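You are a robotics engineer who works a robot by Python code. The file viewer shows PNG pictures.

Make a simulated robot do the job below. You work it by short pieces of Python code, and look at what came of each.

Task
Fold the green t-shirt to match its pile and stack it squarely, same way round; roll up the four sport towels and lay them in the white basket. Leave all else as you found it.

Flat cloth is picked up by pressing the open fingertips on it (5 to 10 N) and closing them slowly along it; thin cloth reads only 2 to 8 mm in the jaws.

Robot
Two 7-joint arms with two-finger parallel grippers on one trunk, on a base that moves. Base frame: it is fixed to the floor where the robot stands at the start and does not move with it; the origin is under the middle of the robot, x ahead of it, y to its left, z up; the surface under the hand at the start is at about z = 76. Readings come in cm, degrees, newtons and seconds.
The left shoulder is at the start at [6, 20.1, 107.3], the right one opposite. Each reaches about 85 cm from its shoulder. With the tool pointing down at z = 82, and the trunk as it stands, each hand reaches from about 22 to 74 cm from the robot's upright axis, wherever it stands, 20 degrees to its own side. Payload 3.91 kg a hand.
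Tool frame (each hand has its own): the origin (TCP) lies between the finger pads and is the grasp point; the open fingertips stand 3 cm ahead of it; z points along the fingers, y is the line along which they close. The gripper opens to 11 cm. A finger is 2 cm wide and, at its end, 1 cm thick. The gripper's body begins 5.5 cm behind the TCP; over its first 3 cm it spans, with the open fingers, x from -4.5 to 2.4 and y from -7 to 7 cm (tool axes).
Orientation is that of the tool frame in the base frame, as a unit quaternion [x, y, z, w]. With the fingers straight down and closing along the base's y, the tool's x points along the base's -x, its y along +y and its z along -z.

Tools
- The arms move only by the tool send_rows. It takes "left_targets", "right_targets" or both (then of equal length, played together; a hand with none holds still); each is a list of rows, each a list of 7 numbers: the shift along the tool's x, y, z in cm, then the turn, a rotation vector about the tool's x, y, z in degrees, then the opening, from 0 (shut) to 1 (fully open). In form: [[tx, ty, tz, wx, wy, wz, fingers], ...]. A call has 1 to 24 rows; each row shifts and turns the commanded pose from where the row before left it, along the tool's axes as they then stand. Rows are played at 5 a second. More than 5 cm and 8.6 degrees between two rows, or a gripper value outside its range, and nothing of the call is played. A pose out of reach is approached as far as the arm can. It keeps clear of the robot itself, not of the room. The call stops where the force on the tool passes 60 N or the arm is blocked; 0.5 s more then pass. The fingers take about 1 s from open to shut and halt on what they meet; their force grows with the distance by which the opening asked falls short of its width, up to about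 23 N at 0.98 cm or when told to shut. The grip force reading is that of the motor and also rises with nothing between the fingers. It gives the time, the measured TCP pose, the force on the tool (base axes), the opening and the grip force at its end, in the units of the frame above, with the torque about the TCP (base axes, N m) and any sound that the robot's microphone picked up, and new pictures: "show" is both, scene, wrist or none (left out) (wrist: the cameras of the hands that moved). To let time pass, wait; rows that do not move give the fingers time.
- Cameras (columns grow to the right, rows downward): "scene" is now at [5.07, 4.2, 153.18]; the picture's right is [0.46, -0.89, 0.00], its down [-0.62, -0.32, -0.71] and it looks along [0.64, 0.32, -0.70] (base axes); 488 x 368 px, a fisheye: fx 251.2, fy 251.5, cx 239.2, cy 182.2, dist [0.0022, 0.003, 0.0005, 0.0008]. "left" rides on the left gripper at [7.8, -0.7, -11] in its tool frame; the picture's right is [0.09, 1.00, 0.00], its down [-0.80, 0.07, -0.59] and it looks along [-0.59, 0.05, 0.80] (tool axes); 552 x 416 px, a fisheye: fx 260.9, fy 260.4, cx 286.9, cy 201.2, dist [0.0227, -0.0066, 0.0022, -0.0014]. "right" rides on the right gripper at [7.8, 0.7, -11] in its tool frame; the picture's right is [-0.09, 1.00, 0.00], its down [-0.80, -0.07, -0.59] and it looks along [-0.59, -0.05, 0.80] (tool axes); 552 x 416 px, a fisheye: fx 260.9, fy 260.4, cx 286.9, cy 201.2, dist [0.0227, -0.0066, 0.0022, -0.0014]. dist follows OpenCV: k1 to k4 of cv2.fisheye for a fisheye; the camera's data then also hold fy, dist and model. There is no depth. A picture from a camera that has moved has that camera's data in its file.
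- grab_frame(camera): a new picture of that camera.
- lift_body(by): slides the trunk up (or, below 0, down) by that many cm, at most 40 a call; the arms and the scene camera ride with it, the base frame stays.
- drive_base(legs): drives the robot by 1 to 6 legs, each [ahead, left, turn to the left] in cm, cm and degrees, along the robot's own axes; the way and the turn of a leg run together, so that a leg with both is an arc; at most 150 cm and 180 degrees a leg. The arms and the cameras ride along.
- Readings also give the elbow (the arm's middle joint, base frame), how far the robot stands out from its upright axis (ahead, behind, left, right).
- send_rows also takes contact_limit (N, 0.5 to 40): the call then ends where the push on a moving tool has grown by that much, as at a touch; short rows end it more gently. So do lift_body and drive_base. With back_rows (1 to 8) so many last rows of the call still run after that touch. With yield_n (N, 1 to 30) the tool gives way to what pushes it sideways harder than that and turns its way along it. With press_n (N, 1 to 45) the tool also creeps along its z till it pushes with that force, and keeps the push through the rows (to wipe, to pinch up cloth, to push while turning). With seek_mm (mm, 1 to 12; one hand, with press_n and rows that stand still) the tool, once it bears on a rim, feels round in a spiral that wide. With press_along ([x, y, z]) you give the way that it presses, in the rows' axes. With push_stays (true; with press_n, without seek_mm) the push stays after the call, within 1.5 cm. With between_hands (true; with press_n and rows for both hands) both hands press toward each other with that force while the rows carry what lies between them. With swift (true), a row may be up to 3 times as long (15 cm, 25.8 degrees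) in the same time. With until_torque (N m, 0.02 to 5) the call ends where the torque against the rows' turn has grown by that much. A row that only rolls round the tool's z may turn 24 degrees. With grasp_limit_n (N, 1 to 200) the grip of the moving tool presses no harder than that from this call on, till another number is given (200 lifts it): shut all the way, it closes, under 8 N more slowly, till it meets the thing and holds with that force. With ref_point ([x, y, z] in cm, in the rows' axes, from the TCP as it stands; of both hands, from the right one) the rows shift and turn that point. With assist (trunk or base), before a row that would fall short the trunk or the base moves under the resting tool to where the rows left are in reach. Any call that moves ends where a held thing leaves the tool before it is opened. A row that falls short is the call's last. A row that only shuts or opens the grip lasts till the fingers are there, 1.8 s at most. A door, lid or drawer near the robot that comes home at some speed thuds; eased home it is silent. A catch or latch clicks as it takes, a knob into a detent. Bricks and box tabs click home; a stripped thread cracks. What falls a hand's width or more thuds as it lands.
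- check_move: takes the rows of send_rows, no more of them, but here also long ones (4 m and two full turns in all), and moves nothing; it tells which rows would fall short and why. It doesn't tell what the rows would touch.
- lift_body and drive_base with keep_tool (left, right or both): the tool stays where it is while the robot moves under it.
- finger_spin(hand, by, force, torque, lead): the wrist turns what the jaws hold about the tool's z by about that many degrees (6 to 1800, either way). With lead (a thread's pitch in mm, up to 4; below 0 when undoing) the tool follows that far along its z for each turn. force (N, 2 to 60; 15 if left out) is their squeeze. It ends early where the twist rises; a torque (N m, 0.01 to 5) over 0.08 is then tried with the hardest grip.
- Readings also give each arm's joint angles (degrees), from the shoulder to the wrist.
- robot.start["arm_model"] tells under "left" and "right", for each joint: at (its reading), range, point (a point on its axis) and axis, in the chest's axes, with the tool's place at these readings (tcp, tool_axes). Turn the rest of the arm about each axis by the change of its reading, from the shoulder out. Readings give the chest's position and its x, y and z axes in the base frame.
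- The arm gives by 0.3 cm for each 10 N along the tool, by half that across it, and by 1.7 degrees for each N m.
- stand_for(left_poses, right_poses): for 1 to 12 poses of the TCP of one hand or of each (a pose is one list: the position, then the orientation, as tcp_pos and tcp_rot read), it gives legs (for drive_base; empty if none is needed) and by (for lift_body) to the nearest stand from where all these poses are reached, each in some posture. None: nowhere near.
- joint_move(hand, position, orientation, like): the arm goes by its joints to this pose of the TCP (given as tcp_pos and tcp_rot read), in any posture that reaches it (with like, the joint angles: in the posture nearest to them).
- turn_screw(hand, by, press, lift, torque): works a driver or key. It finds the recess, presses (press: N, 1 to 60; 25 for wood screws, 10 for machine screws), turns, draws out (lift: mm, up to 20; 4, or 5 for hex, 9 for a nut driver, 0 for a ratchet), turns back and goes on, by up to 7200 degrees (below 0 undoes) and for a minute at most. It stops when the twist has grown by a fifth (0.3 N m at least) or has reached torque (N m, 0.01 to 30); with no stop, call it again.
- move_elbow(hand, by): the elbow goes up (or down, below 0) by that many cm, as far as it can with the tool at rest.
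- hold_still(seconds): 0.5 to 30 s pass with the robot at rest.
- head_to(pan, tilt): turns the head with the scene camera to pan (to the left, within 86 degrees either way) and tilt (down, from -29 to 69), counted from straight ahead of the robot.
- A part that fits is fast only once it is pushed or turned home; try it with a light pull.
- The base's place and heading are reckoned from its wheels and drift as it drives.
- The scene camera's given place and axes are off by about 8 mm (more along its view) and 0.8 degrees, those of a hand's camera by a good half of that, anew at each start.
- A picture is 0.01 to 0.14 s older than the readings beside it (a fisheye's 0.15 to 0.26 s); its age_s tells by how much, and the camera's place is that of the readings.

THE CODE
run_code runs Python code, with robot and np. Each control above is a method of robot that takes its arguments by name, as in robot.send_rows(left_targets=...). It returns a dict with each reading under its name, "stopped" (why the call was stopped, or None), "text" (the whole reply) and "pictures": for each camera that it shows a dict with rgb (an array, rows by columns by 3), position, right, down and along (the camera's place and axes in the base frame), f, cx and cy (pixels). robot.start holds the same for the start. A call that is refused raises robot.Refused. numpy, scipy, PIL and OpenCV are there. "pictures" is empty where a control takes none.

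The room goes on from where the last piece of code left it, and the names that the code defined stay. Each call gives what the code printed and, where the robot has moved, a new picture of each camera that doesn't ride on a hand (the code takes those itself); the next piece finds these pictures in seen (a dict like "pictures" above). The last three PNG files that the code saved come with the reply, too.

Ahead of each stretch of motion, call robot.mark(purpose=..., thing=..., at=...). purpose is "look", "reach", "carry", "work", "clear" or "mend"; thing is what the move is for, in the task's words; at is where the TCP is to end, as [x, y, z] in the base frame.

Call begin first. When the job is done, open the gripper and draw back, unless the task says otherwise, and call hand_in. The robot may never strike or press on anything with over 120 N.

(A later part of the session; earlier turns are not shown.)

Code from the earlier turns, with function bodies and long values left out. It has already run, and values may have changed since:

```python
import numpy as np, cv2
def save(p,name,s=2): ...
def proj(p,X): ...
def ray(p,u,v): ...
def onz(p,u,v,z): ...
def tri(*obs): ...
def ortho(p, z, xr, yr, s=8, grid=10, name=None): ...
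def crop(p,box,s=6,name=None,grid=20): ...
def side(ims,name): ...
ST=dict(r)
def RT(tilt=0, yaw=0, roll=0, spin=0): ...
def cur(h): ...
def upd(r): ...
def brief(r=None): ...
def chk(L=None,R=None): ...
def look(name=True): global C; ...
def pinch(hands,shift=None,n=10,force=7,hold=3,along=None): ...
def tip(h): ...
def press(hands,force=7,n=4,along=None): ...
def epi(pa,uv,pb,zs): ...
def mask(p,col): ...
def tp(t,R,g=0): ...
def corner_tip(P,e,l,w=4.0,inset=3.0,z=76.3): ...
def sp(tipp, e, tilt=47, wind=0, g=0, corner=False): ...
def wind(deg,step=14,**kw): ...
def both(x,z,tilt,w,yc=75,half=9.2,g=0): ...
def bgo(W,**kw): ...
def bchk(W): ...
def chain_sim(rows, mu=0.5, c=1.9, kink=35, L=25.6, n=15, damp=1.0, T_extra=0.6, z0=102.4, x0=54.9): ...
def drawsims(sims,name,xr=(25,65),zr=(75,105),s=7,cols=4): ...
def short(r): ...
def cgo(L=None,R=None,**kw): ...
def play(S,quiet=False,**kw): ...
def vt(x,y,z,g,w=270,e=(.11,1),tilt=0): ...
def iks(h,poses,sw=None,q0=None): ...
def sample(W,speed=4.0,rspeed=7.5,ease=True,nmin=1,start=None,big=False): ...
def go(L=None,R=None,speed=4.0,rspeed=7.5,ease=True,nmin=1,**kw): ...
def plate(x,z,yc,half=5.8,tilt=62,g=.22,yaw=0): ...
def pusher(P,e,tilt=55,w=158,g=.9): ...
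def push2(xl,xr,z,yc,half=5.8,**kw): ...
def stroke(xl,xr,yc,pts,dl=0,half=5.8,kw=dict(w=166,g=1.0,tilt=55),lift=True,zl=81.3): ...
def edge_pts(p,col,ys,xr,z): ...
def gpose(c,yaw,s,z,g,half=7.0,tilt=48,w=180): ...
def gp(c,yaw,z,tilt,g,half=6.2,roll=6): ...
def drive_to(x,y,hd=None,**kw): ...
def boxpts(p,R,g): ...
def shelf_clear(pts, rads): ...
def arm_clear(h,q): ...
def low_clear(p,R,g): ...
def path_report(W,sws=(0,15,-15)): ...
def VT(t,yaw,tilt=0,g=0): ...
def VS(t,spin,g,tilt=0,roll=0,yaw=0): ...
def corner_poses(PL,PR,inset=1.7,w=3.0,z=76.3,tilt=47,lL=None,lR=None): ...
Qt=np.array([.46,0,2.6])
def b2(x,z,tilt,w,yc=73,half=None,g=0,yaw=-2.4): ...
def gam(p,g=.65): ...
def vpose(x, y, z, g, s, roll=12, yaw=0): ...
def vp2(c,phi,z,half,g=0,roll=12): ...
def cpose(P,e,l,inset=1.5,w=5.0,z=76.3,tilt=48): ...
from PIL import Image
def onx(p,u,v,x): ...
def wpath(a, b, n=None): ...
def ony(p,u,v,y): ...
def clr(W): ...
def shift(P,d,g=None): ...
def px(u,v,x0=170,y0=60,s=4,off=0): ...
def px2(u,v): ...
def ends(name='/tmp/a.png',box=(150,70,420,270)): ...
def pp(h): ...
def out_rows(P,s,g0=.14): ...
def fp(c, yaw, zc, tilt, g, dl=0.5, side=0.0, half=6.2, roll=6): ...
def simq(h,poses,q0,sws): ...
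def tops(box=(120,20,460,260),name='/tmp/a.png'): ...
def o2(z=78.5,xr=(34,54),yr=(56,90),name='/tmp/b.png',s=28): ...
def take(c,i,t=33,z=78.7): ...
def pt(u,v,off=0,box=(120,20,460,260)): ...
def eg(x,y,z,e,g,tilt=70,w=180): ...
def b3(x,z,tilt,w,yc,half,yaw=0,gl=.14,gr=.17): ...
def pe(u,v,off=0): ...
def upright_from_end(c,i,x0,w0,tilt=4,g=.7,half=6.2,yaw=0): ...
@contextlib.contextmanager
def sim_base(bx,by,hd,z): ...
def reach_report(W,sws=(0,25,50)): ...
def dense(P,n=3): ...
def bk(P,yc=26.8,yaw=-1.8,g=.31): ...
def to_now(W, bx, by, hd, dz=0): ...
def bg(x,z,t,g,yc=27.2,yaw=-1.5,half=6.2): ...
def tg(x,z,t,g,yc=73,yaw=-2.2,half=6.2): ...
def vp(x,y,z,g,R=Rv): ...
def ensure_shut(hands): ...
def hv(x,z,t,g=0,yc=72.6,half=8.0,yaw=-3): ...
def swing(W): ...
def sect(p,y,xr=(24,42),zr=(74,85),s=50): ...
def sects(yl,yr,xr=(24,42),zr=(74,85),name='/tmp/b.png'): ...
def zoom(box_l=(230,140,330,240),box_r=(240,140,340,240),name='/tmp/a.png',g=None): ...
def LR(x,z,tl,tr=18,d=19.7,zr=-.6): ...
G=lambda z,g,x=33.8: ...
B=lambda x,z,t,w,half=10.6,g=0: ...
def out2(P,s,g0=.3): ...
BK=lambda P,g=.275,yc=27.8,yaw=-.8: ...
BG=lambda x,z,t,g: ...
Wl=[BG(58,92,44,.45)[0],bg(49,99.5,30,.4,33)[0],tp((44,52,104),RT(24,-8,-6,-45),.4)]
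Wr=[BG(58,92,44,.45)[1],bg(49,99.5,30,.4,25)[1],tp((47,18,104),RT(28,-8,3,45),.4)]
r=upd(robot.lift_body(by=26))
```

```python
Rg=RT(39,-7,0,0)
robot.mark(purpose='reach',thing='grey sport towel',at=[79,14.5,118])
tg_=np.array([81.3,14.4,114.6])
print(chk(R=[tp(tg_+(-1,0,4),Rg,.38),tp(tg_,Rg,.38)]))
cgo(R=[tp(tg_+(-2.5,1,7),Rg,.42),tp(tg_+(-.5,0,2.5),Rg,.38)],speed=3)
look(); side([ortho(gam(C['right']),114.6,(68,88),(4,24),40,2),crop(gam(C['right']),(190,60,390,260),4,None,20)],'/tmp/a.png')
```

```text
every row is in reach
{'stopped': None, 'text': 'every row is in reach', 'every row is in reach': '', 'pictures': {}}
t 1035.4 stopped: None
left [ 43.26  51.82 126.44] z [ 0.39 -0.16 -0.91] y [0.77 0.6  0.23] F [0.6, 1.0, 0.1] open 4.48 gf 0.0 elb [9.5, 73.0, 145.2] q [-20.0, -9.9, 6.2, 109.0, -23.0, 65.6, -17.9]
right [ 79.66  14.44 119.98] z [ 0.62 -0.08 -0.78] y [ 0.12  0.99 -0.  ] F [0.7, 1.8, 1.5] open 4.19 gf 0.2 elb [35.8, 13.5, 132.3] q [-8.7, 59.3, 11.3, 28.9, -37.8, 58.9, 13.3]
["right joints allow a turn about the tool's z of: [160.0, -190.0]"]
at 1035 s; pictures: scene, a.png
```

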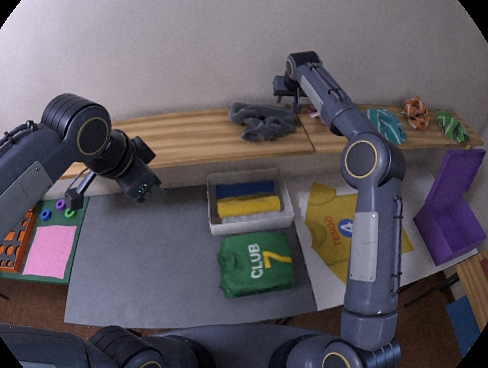

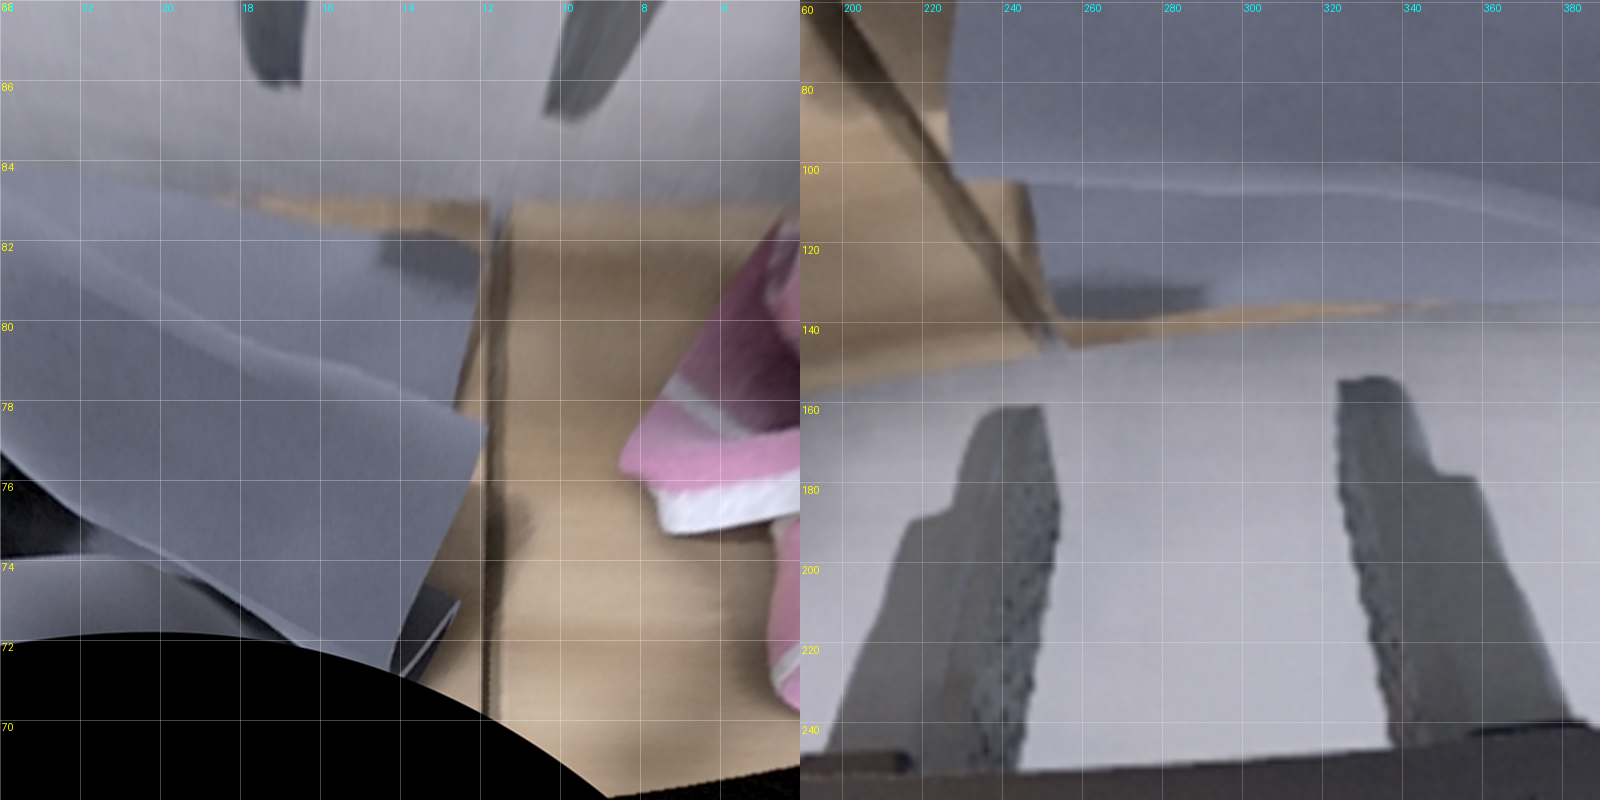

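```python
cgo(R=[tp((80.7,14.65,114.9),Rg,.38)],speed=1.2)
r=press(['right']); brief(r)
r=pinch(['right'],n=8); ensure_shut(['right'])
look(); crop(gam(C['right']),(190,60,390,260),4,'/tmp/a.png',20)
```

```text
t 1036.4 stopped: None
left [ 43.27  51.81 126.44] z [ 0.39 -0.16 -0.91] y [0.77 0.6  0.23] F [0.7, 1.1, 0.1] open 4.48 gf 0.0 elb [9.5, 73.0, 145.2] q [-20.0, -9.9, 6.1, 109.0, -23.0, 65.6, -17.9]
right [ 79.51  14.81 117.87] z [ 0.62 -0.08 -0.78] y [ 0.12  0.99 -0.  ] F [0.7, 1.4, 1.4] open 4.19 gf 0.1 elb [35.5, 13.1, 132.6] q [-8.1, 58.4, 10.4, 34.3, -38.3, 54.8, 15.9]
["right joints allow a turn about the tool's z of: [160.0, -190.0]"]
t 1037.5 stopped: None
left [ 43.26  51.81 126.44] z [ 0.39 -0.16 -0.91] y [0.77 0.6  0.23] F [0.7, 1.0, 0.0] open 4.48 gf 0.0 elb [9.5, 73.0, 145.2] q [-20.0, -9.9, 6.1, 109.0, -23.0, 65.6, -17.9]
right [ 79.45  14.75 117.27] z [ 0.62 -0.08 -0.78] y [0.12 0.99 0.  ] F [0.6, 1.8, 2.5] open 4.19 gf 0.3 elb [35.4, 12.9, 132.59] q [-7.8, 58.2, 10.2, 35.8, -38.4, 53.5, 16.4]
["right joints allow a turn about the tool's z of: [170.0, -190.0]"]
t 1046.9 stopped: None
left [ 43.25  51.84 126.44] z [ 0.39 -0.16 -0.91] y [0.77 0.6  0.23] F [0.8, 1.1, 0.1] open 4.48 gf 0.1 elb [9.5, 73.0, 145.2] q [-20.0, -9.9, 6.1, 109.0, -23.0, 65.6, -17.9]
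right [ 79.49  14.83 117.18] z [ 0.63 -0.08 -0.78] y [ 0.12  0.99 -0.  ] F [0.6, 2.4, 6.3] open 0.42 gf 23.3 elb [35.4, 13.0, 132.6] q [-8.0, 58.3, 9.8, 36.0, -38.5, 53.1, 16.8]
["right joints allow a turn about the tool's z of: [170.0, -190.0]"]
at 1047 s; pictures: scene, a.png
```

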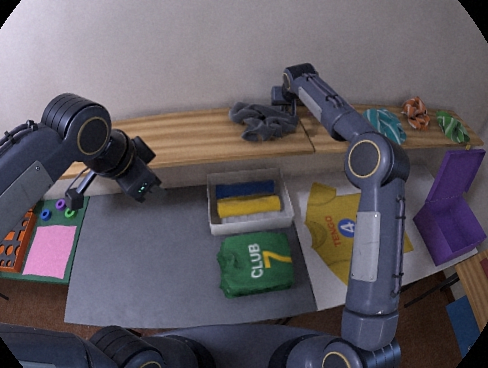

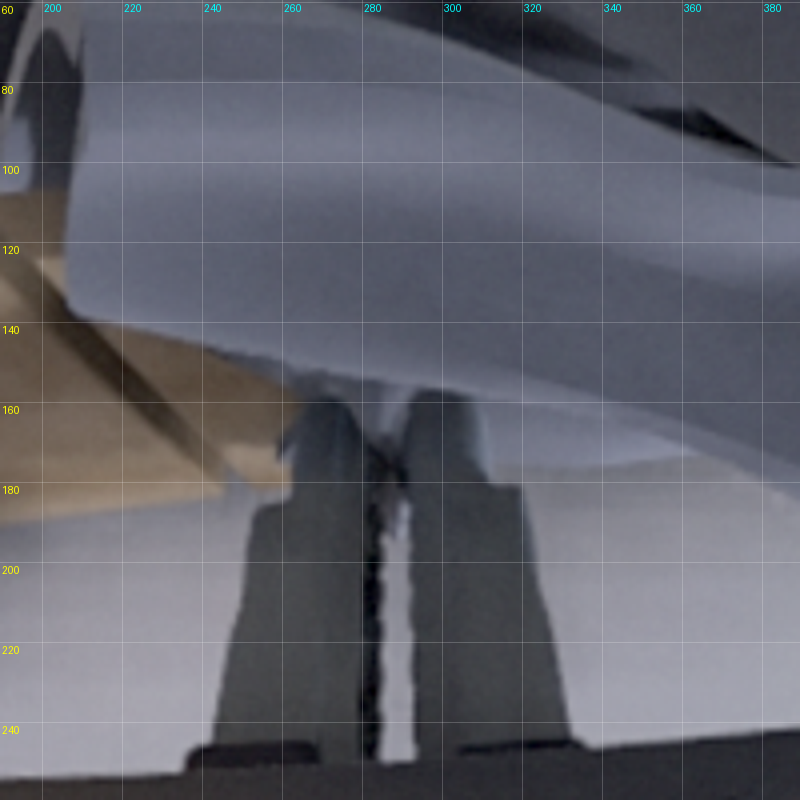

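```python
robot.mark(purpose='carry',thing='grey sport towel',at=[46,26,140])
W=[tp((80.2,15.5,118.5),Rg),tp((75,20,129),RT(42,-4)),tp((66,25,138),RT(48,0)),tp((56,27,140.5),RT(52,5)),tp((47,26,139.5),RT(55,10))]
cgo(R=W,speed=3.3)
look(); save(gam(C['scene']),'/tmp/s.png',3); side([Image.fromarray(gam(C['left'])['rgb']).resize((966,728),Image.BICUBIC),Image.fromarray(gam(C['right'])['rgb']).resize((966,728),Image.BICUBIC)],'/tmp/a.png')
```

```text
t 1050.9 stopped: None
left [ 43.24  51.8  126.45] z [ 0.39 -0.16 -0.91] y [0.77 0.6  0.23] F [0.8, 1.2, 0.1] open 4.48 gf 0.2 elb [9.6, 73.0, 145.2] q [-19.9, -9.7, 6.1, 108.9, -23.0, 65.5, -18.0]
right [ 45.08  25.5  141.73] z [ 0.81  0.14 -0.58] y [-0.17  0.99  0.  ] F [0.6, 1.9, 1.0] open 0.38 gf 23.6 elb [2.8, 6.7, 145.6] q [-29.4, -5.8, 12.6, 94.0, -36.3, 54.0, 26.8]
["right joints allow a turn about the tool's z of: [150.0, -200.0]"]
at 1053 s; pictures: scene, s.png, a.png
```

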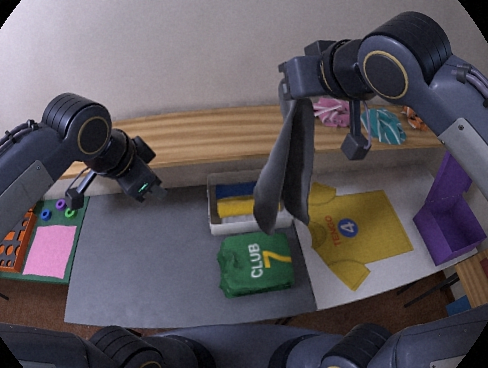

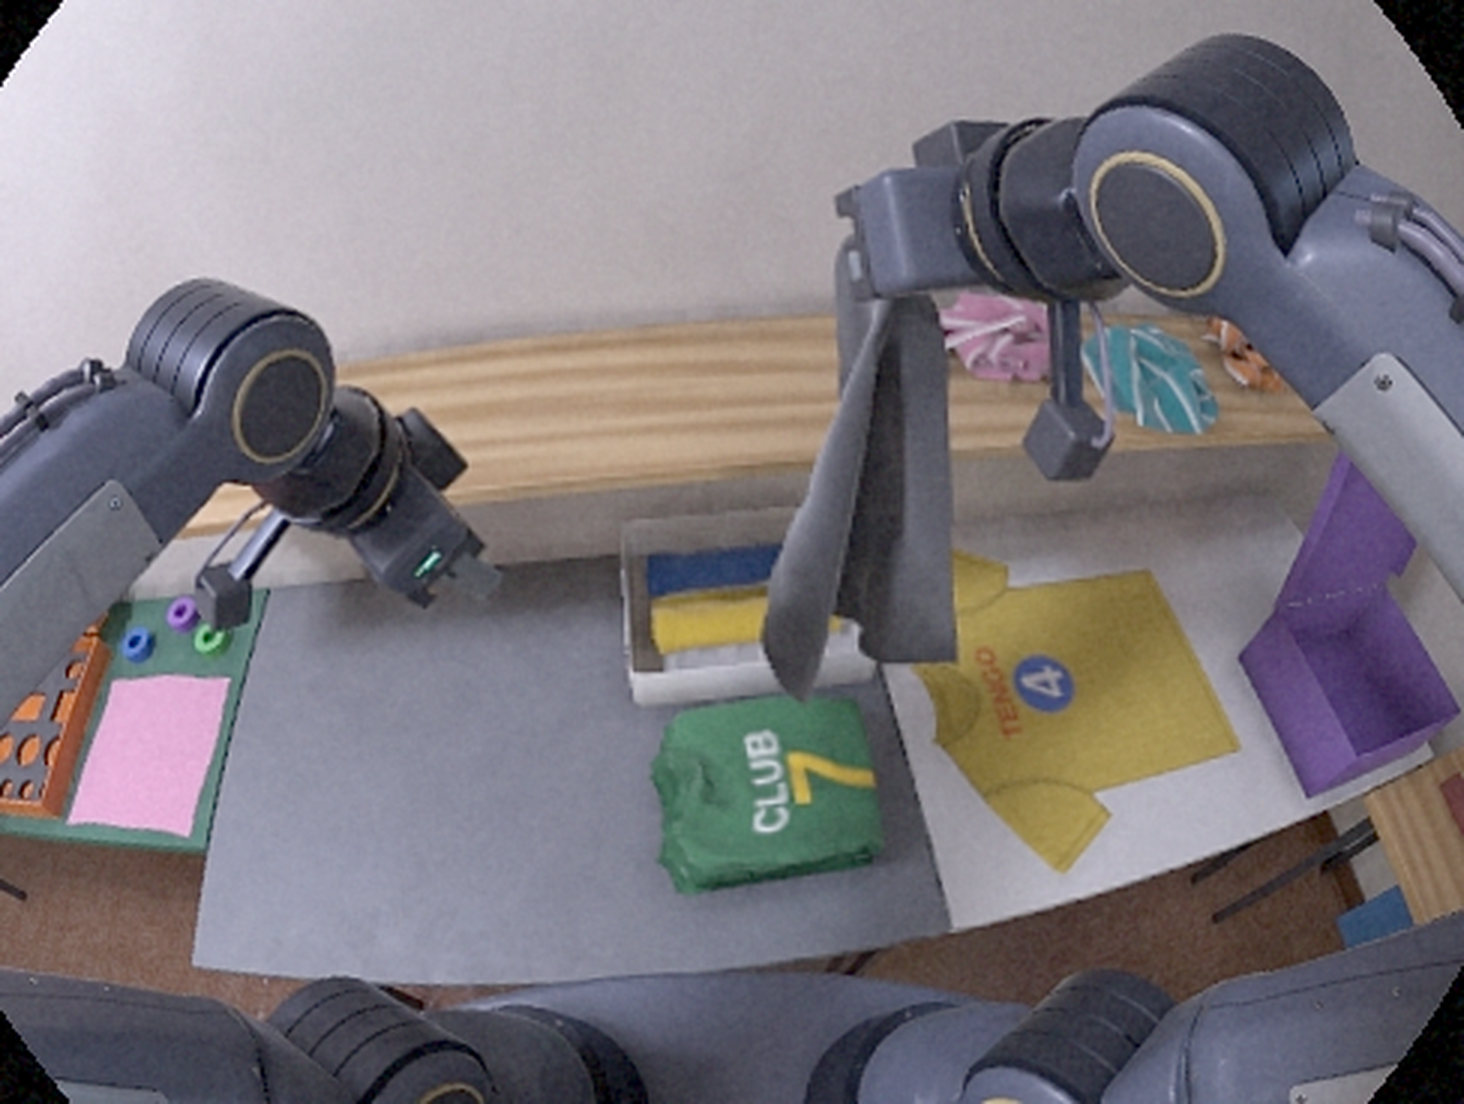

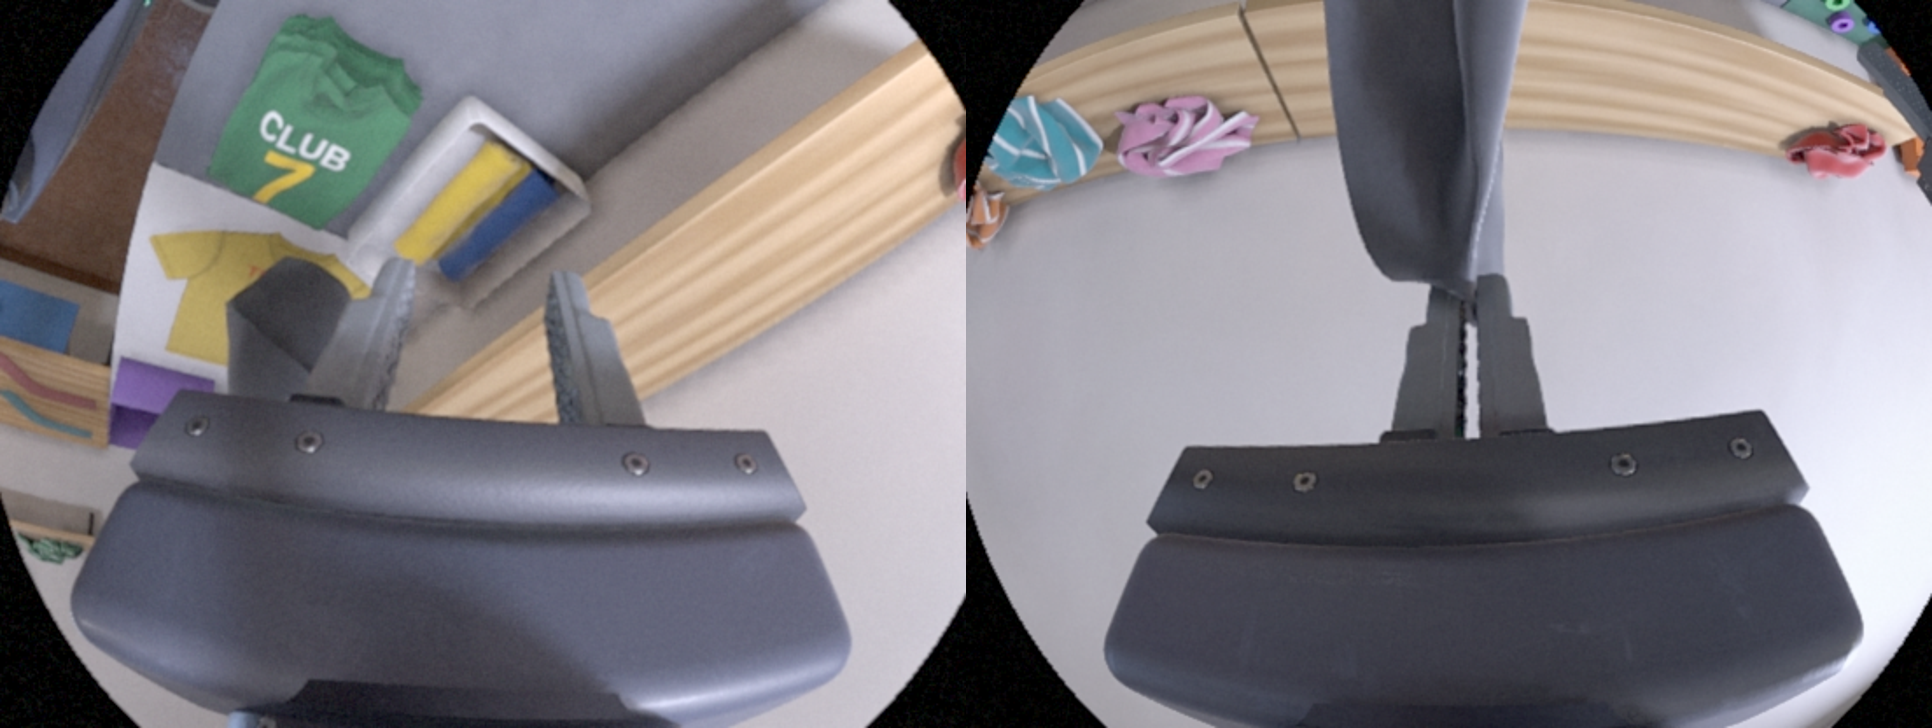

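```python
robot.mark(purpose='carry',thing='grey sport towel',at=[42,62,133])
drive_to(-1.5,72.8,-2.4)
r=upd(robot.lift_body(by=-7.3)); brief(r)
look(); save(gam(C['scene']),'/tmp/s.png',3); side([Image.fromarray(gam(C['left'])['rgb']).resize((966,728),Image.BICUBIC),Image.fromarray(gam(C['right'])['rgb']).resize((966,728),Image.BICUBIC)],'/tmp/a.png'); print(tip('right'))
```

```text
base [-3.71, 71.79, -2.1] None 1056.5
t 1058.6 stopped: None
left [ 33.82  87.46 119.28] z [ 0.4  -0.12 -0.91] y [0.7  0.67 0.23] F [0.4, 1.0, 0.0] open 4.48 gf 0.0 elb [-1.7, 105.3, 137.9] q [-19.8, -9.8, 6.2, 108.7, -22.9, 65.7, -18.1]
right [ 38.29  61.45 134.49] z [ 0.79  0.22 -0.57] y [-0.26  0.96  0.  ] F [0.3, 1.7, 0.9] open 0.38 gf 23.3 elb [-1.9, 38.6, 138.3] q [-28.9, -5.7, 13.1, 93.9, -36.2, 54.1, 26.7]
[ 40.16  61.97 132.03]
at 1061 s; pictures: scene, s.png, a.png
```

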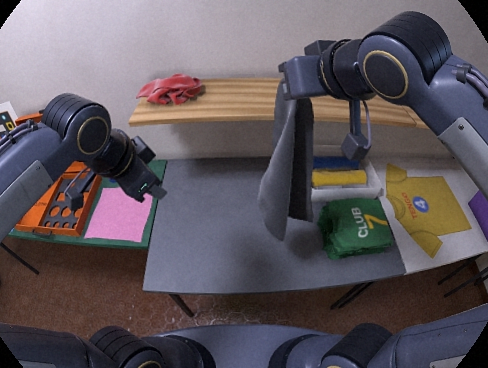

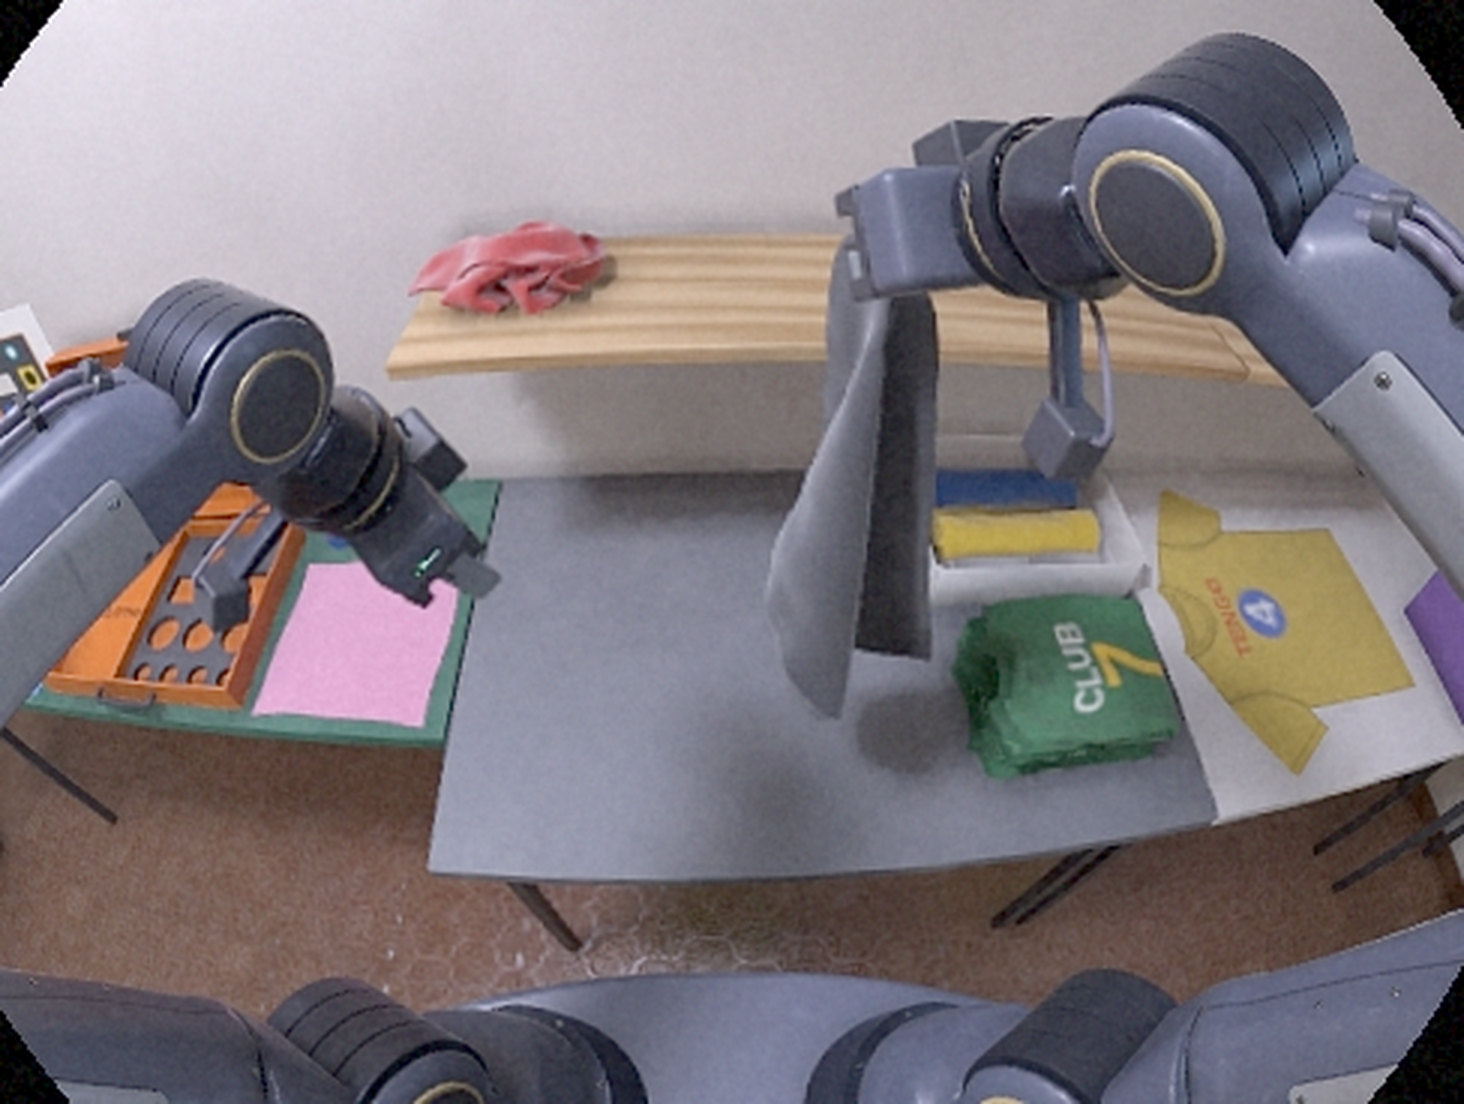

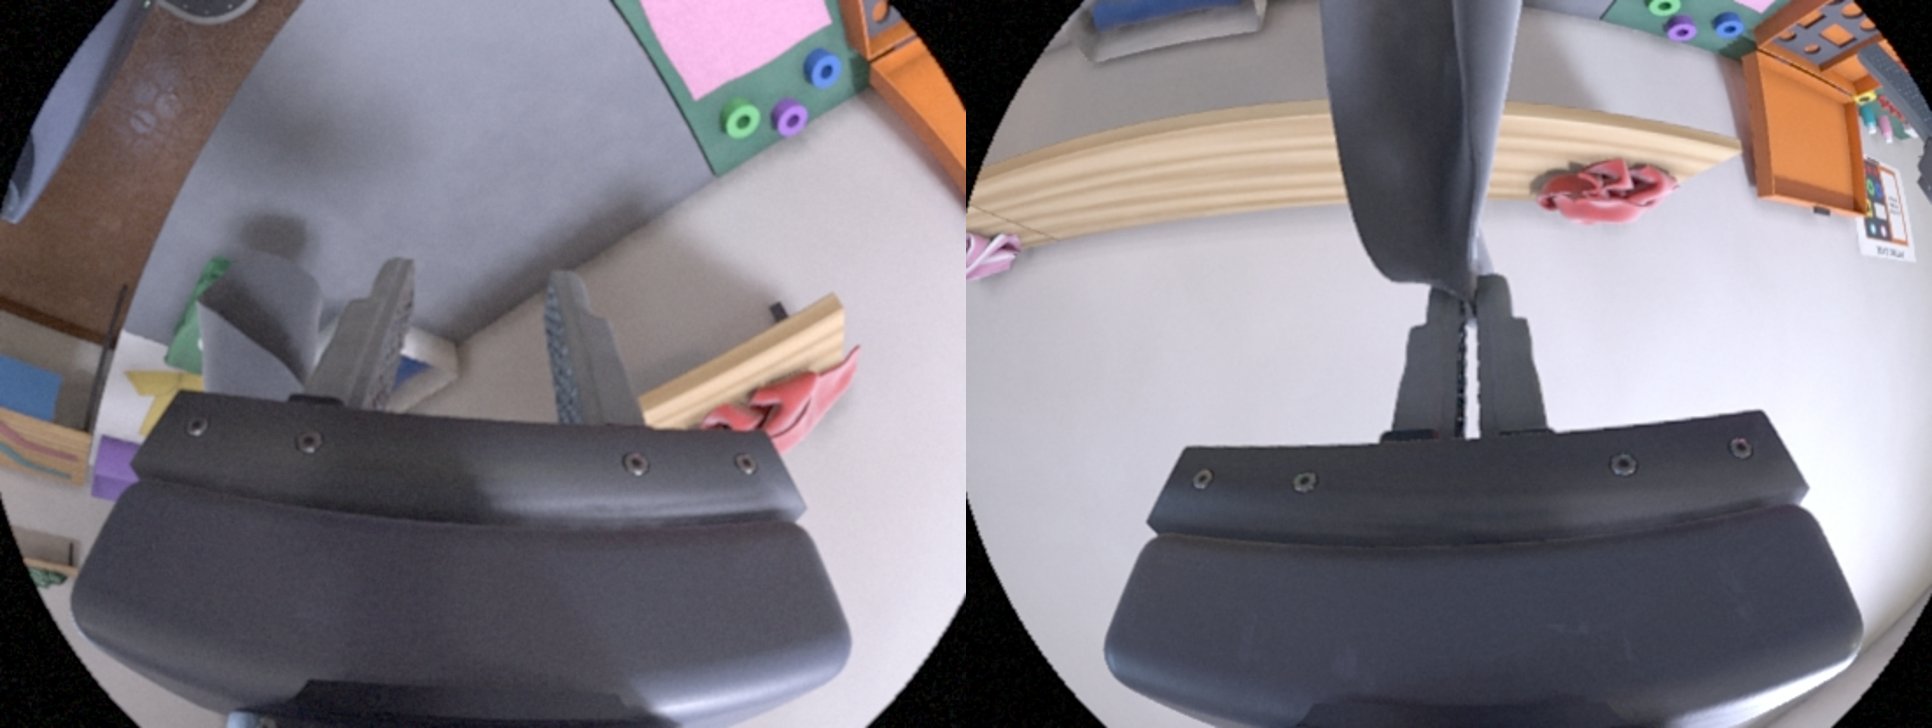

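```python
robot.mark(purpose='reach',thing='grey sport towel',at=[33,80,110])
e1=(.35,-1)
cgo(L=[sp((33,83,113),(.5,-1),55,30,.45),sp((32,80,110),e1,88,0,.5)],rspeed=12)
look(); side([Image.fromarray(gam(C['left'])['rgb']).resize((1104,832),Image.BICUBIC),crop(gam(C['scene']),(230,70,340,250),5,None,10)],'/tmp/a.png')
```

```text
t 1064.3 stopped: None
left [ 31.07  82.79 110.  ] z [ 0.34 -0.94 -0.04] y [0.94 0.34 0.  ] F [-3.4, 2.4, 0.5] open 5.47 gf 0.1 elb [11.9, 98.4, 139.2] q [-27.9, 16.5, -57.7, 137.7, 82.2, 87.2, -156.0]
right [ 38.32  61.44 134.42] z [ 0.79  0.22 -0.57] y [-0.26  0.96  0.  ] F [0.5, 1.6, 0.6] open 0.38 gf 22.8 elb [-2.01, 38.6, 138.3] q [-28.9, -5.8, 13.1, 94.0, -36.2, 54.0, 26.7]
["left joints allow a turn about the tool's z of: [10.0, -330.0]"]
at 1067 s; pictures: scene, a.png
```

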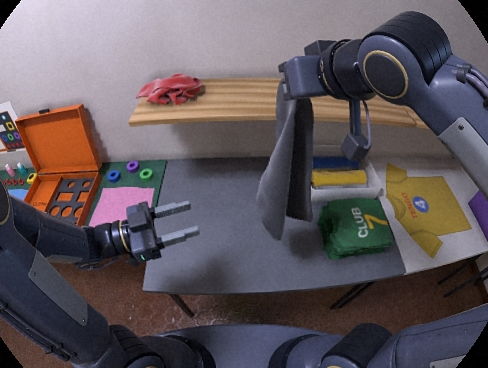

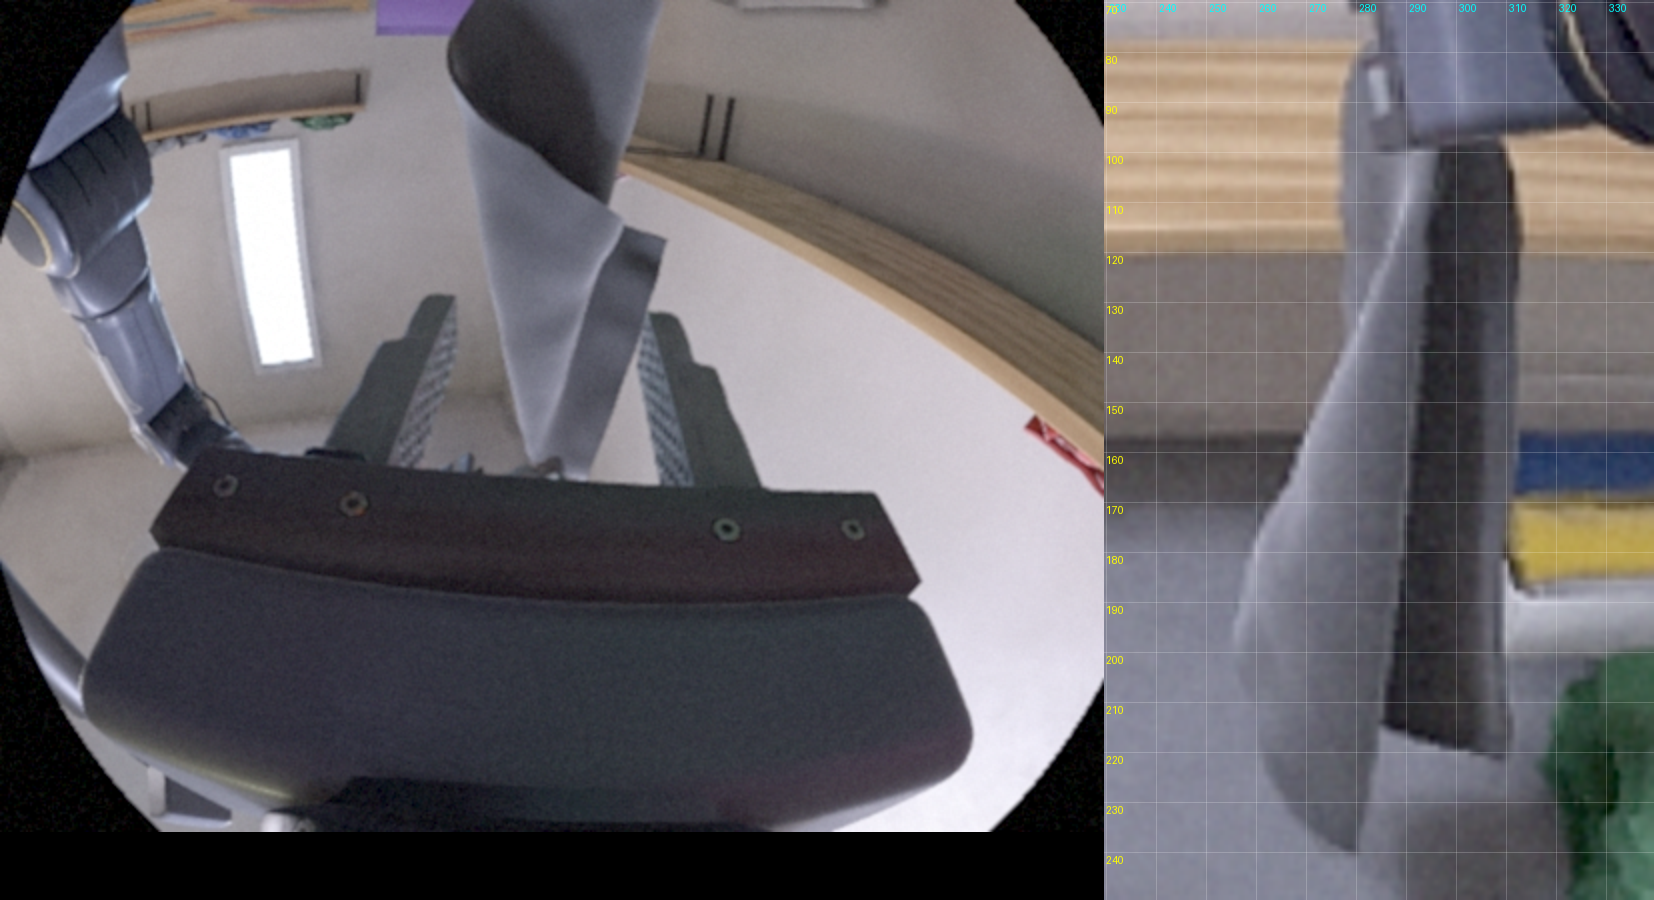

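```python
print(tri((C['left'],225,35),(C['scene'],280,240)), tri((C['left'],311,113),(C['scene'],256,198)))
A=tip('right'); print(A, C['left']['position'])
d=ray(C['left'],333.5,119.5); p=C['left']['position']
for t in np.arange(30,44,1.5):
    X=p+t*d/np.linalg.norm(d); print(t,X.round(1),round(np.linalg.norm(X-A),1),proj(C['scene'],X).round(1))
crop(gam(C['left']),(200,0,360,250),6,'/tmp/a.png',20)
```

```text
(array([ 30.51,  61.69, 101.57]), [0.592281042164848, 0.5922810421648355]) (array([ 38.43,  67.69, 108.77]), [1.6389629420539762, 1.6389629420539746])
[ 40.19  61.96 131.96] [ 26.83  93.33 102.55]
30.0 [ 42.4  68.8 110.2] 22.9 [245.9 174.8]
31.5 [ 43.1  67.6 110.6] 22.3 [251.1 171. ]
33.0 [ 43.9  66.4 110.9] 21.8 [256.1 167.2]
34.5 [ 44.7  65.2 111.3] 21.4 [261.1 163.6]
36.0 [ 45.5  63.9 111.7] 21.0 [266.1 159.9]
37.5 [ 46.2  62.7 112.1] 20.8 [271.  156.3]
39.0 [ 47.   61.5 112.5] 20.7 [275.7 152.8]
40.5 [ 47.8  60.3 112.8] 20.6 [280.4 149.4]
42.0 [ 48.6  59.  113.2] 20.7 [285. 146.]
43.5 [ 49.4  57.8 113.6] 20.9 [289.6 142.7]
at 1067 s; pictures: a.png
```

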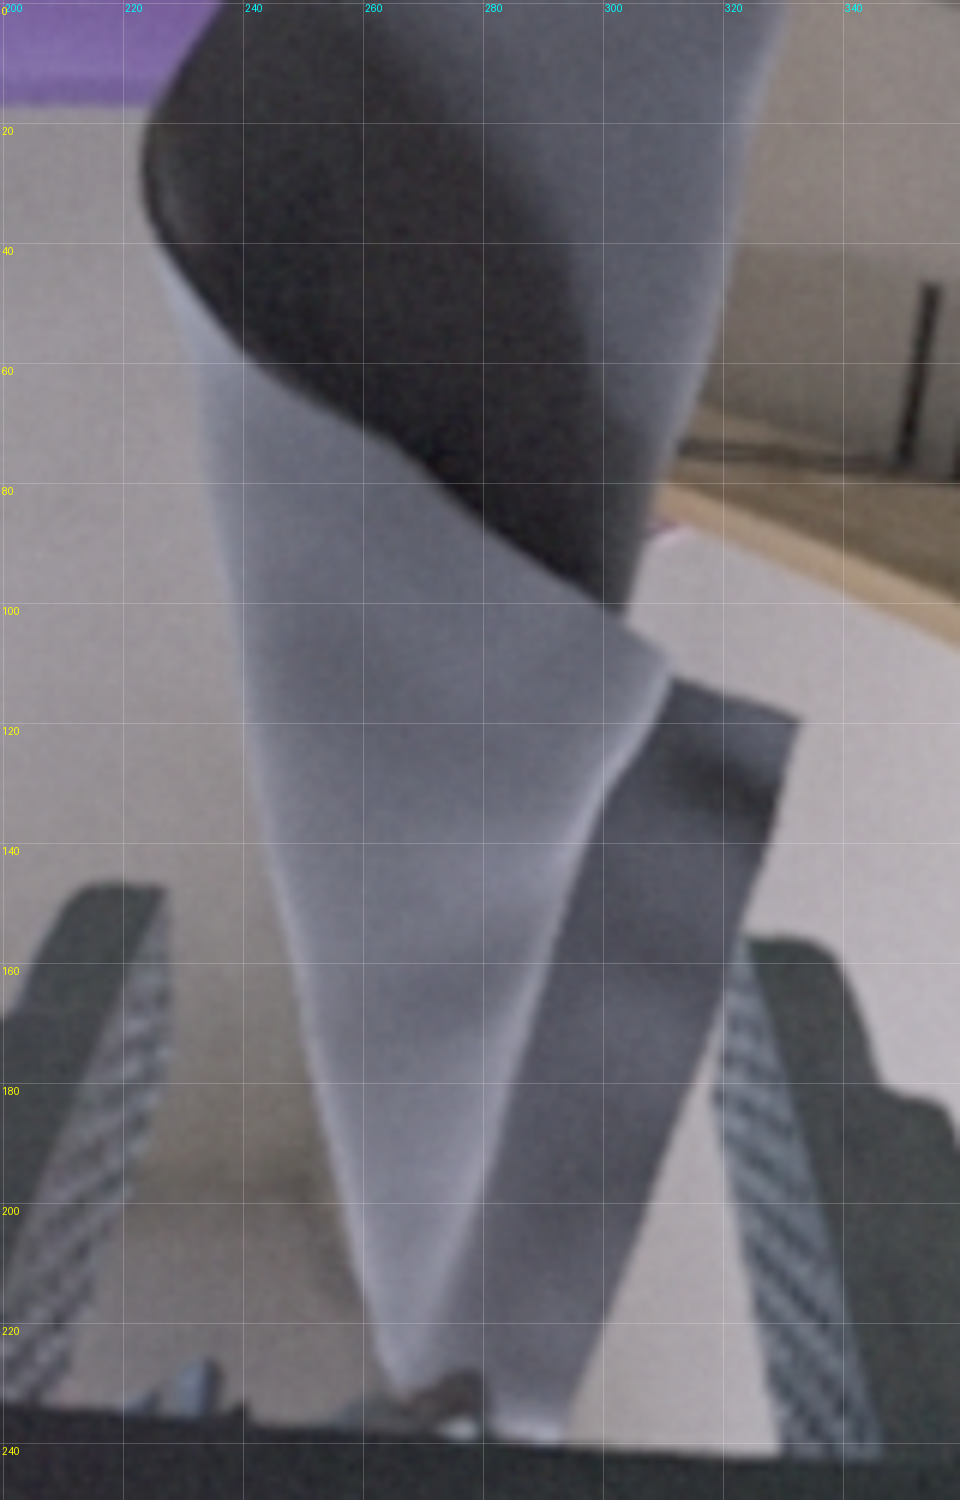

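```python
def hold_pose(P,e,t,w=0,g=0):
    R=sp((0,0,0),e,t,w)[1]; return (np.array(P,float)-R.apply(Qt),R,g)
p,R,g=cur('right'); print(p+R.apply(Qt))
Wr=[hold_pose((41,63,131.5),(.55,.83),58),hold_pose((42,64,130.5),(0.03,1),62)]
Wl=[sp((37,82,108.5),(.2,-1),98,0,.5),sp((43,82,105),(0,-1),110,0,.5)]
print(chk(Wl,Wr)['text'])
cgo(Wl,Wr,rspeed=6.5)
look(); side([Image.fromarray(gam(C['left'])['rgb']).resize((1104,832),Image.BICUBIC),crop(gam(C['scene']),(190,70,340,250),5,None,10)],'/tmp/a.png')
```

```text
[ 40.11  61.94 132.55]
every row is in reach
every row is in reach
t 1070.0 stopped: None
left [ 42.97  84.74 103.9 ] z [-0.01 -0.94  0.34] y [ 1.   -0.01 -0.  ] F [-4.1, 2.1, -0.1] open 5.47 gf 0.1 elb [29.3, 103.6, 125.11] q [13.1, 51.2, -13.3, 97.7, 77.9, 108.7, -152.5]
right [ 41.89  61.89 132.13] z [ 0.02  0.88 -0.47] y [-1.    0.03  0.  ] F [0.3, 0.1, -0.5] open 0.38 gf 23.0 elb [10.1, 43.0, 138.8] q [-19.3, 16.2, -14.7, 70.3, 45.9, 90.0, -83.7]
["left joints allow a turn about the tool's z of: [20.0, -320.0]", "right joints allow a turn about the tool's z of: [260.0, -90.0]"]
at 1072 s; pictures: scene, a.png
```

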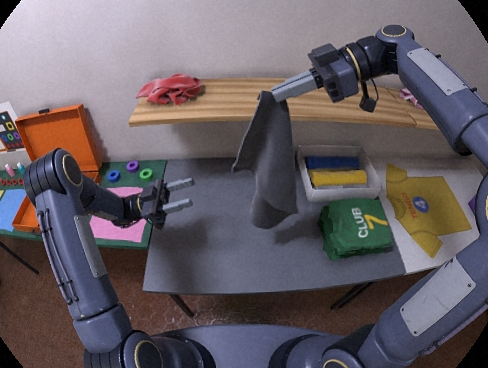

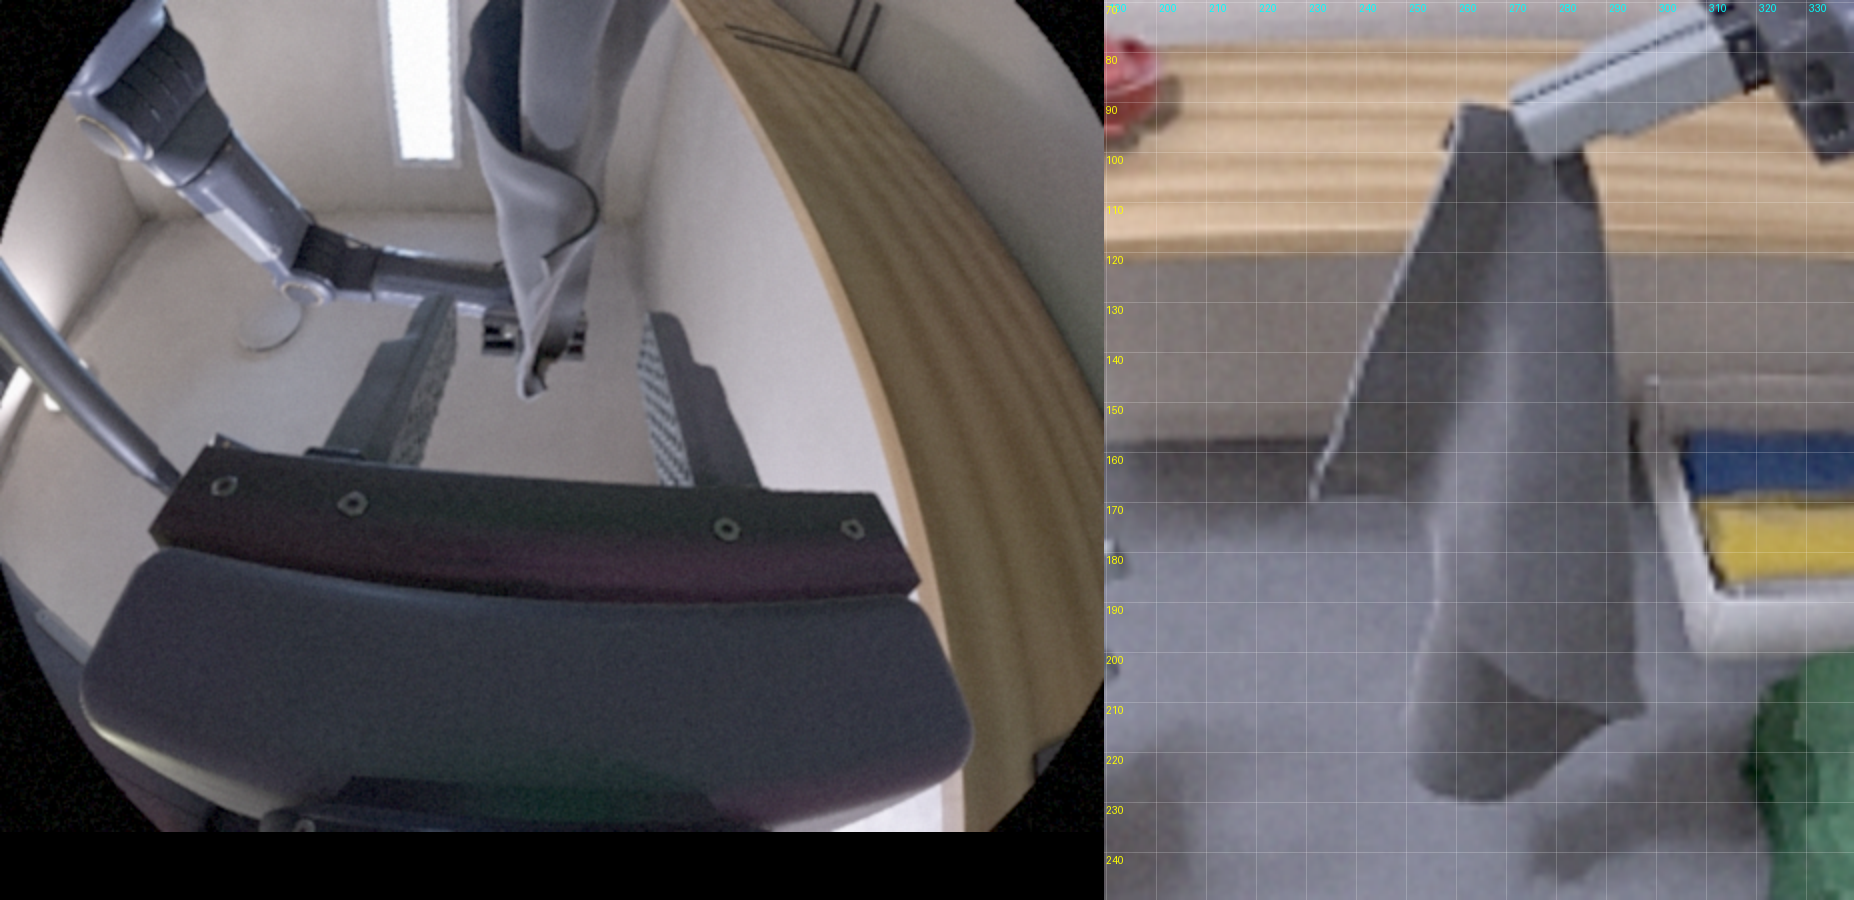

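```python
side([crop(gam(C['left']),(225,40,325,220),6,None,10),crop(gam(C['scene']),(220,80,300,188),10,None,10)],'/tmp/a.png')
print(tri((C['left'],271.5,129.5),(C['scene'],231.2,170)))
print(tri((C['left'],297,110),(C['scene'],252,169)))
print(tri((C['left'],263,198),(C['scene'],260.5,91)))
```

```text
(array([ 42.54,  71.88, 111.12]), [0.5319229445867281, 0.5319229445867311])
(array([ 44.55,  67.55, 110.44]), [0.4963145692144674, 0.49631456921446426])
(array([ 41.63,  66.52, 131.52]), [0.2040135426992549, 0.20401354269926247])
at 1072 s; pictures: a.png
```

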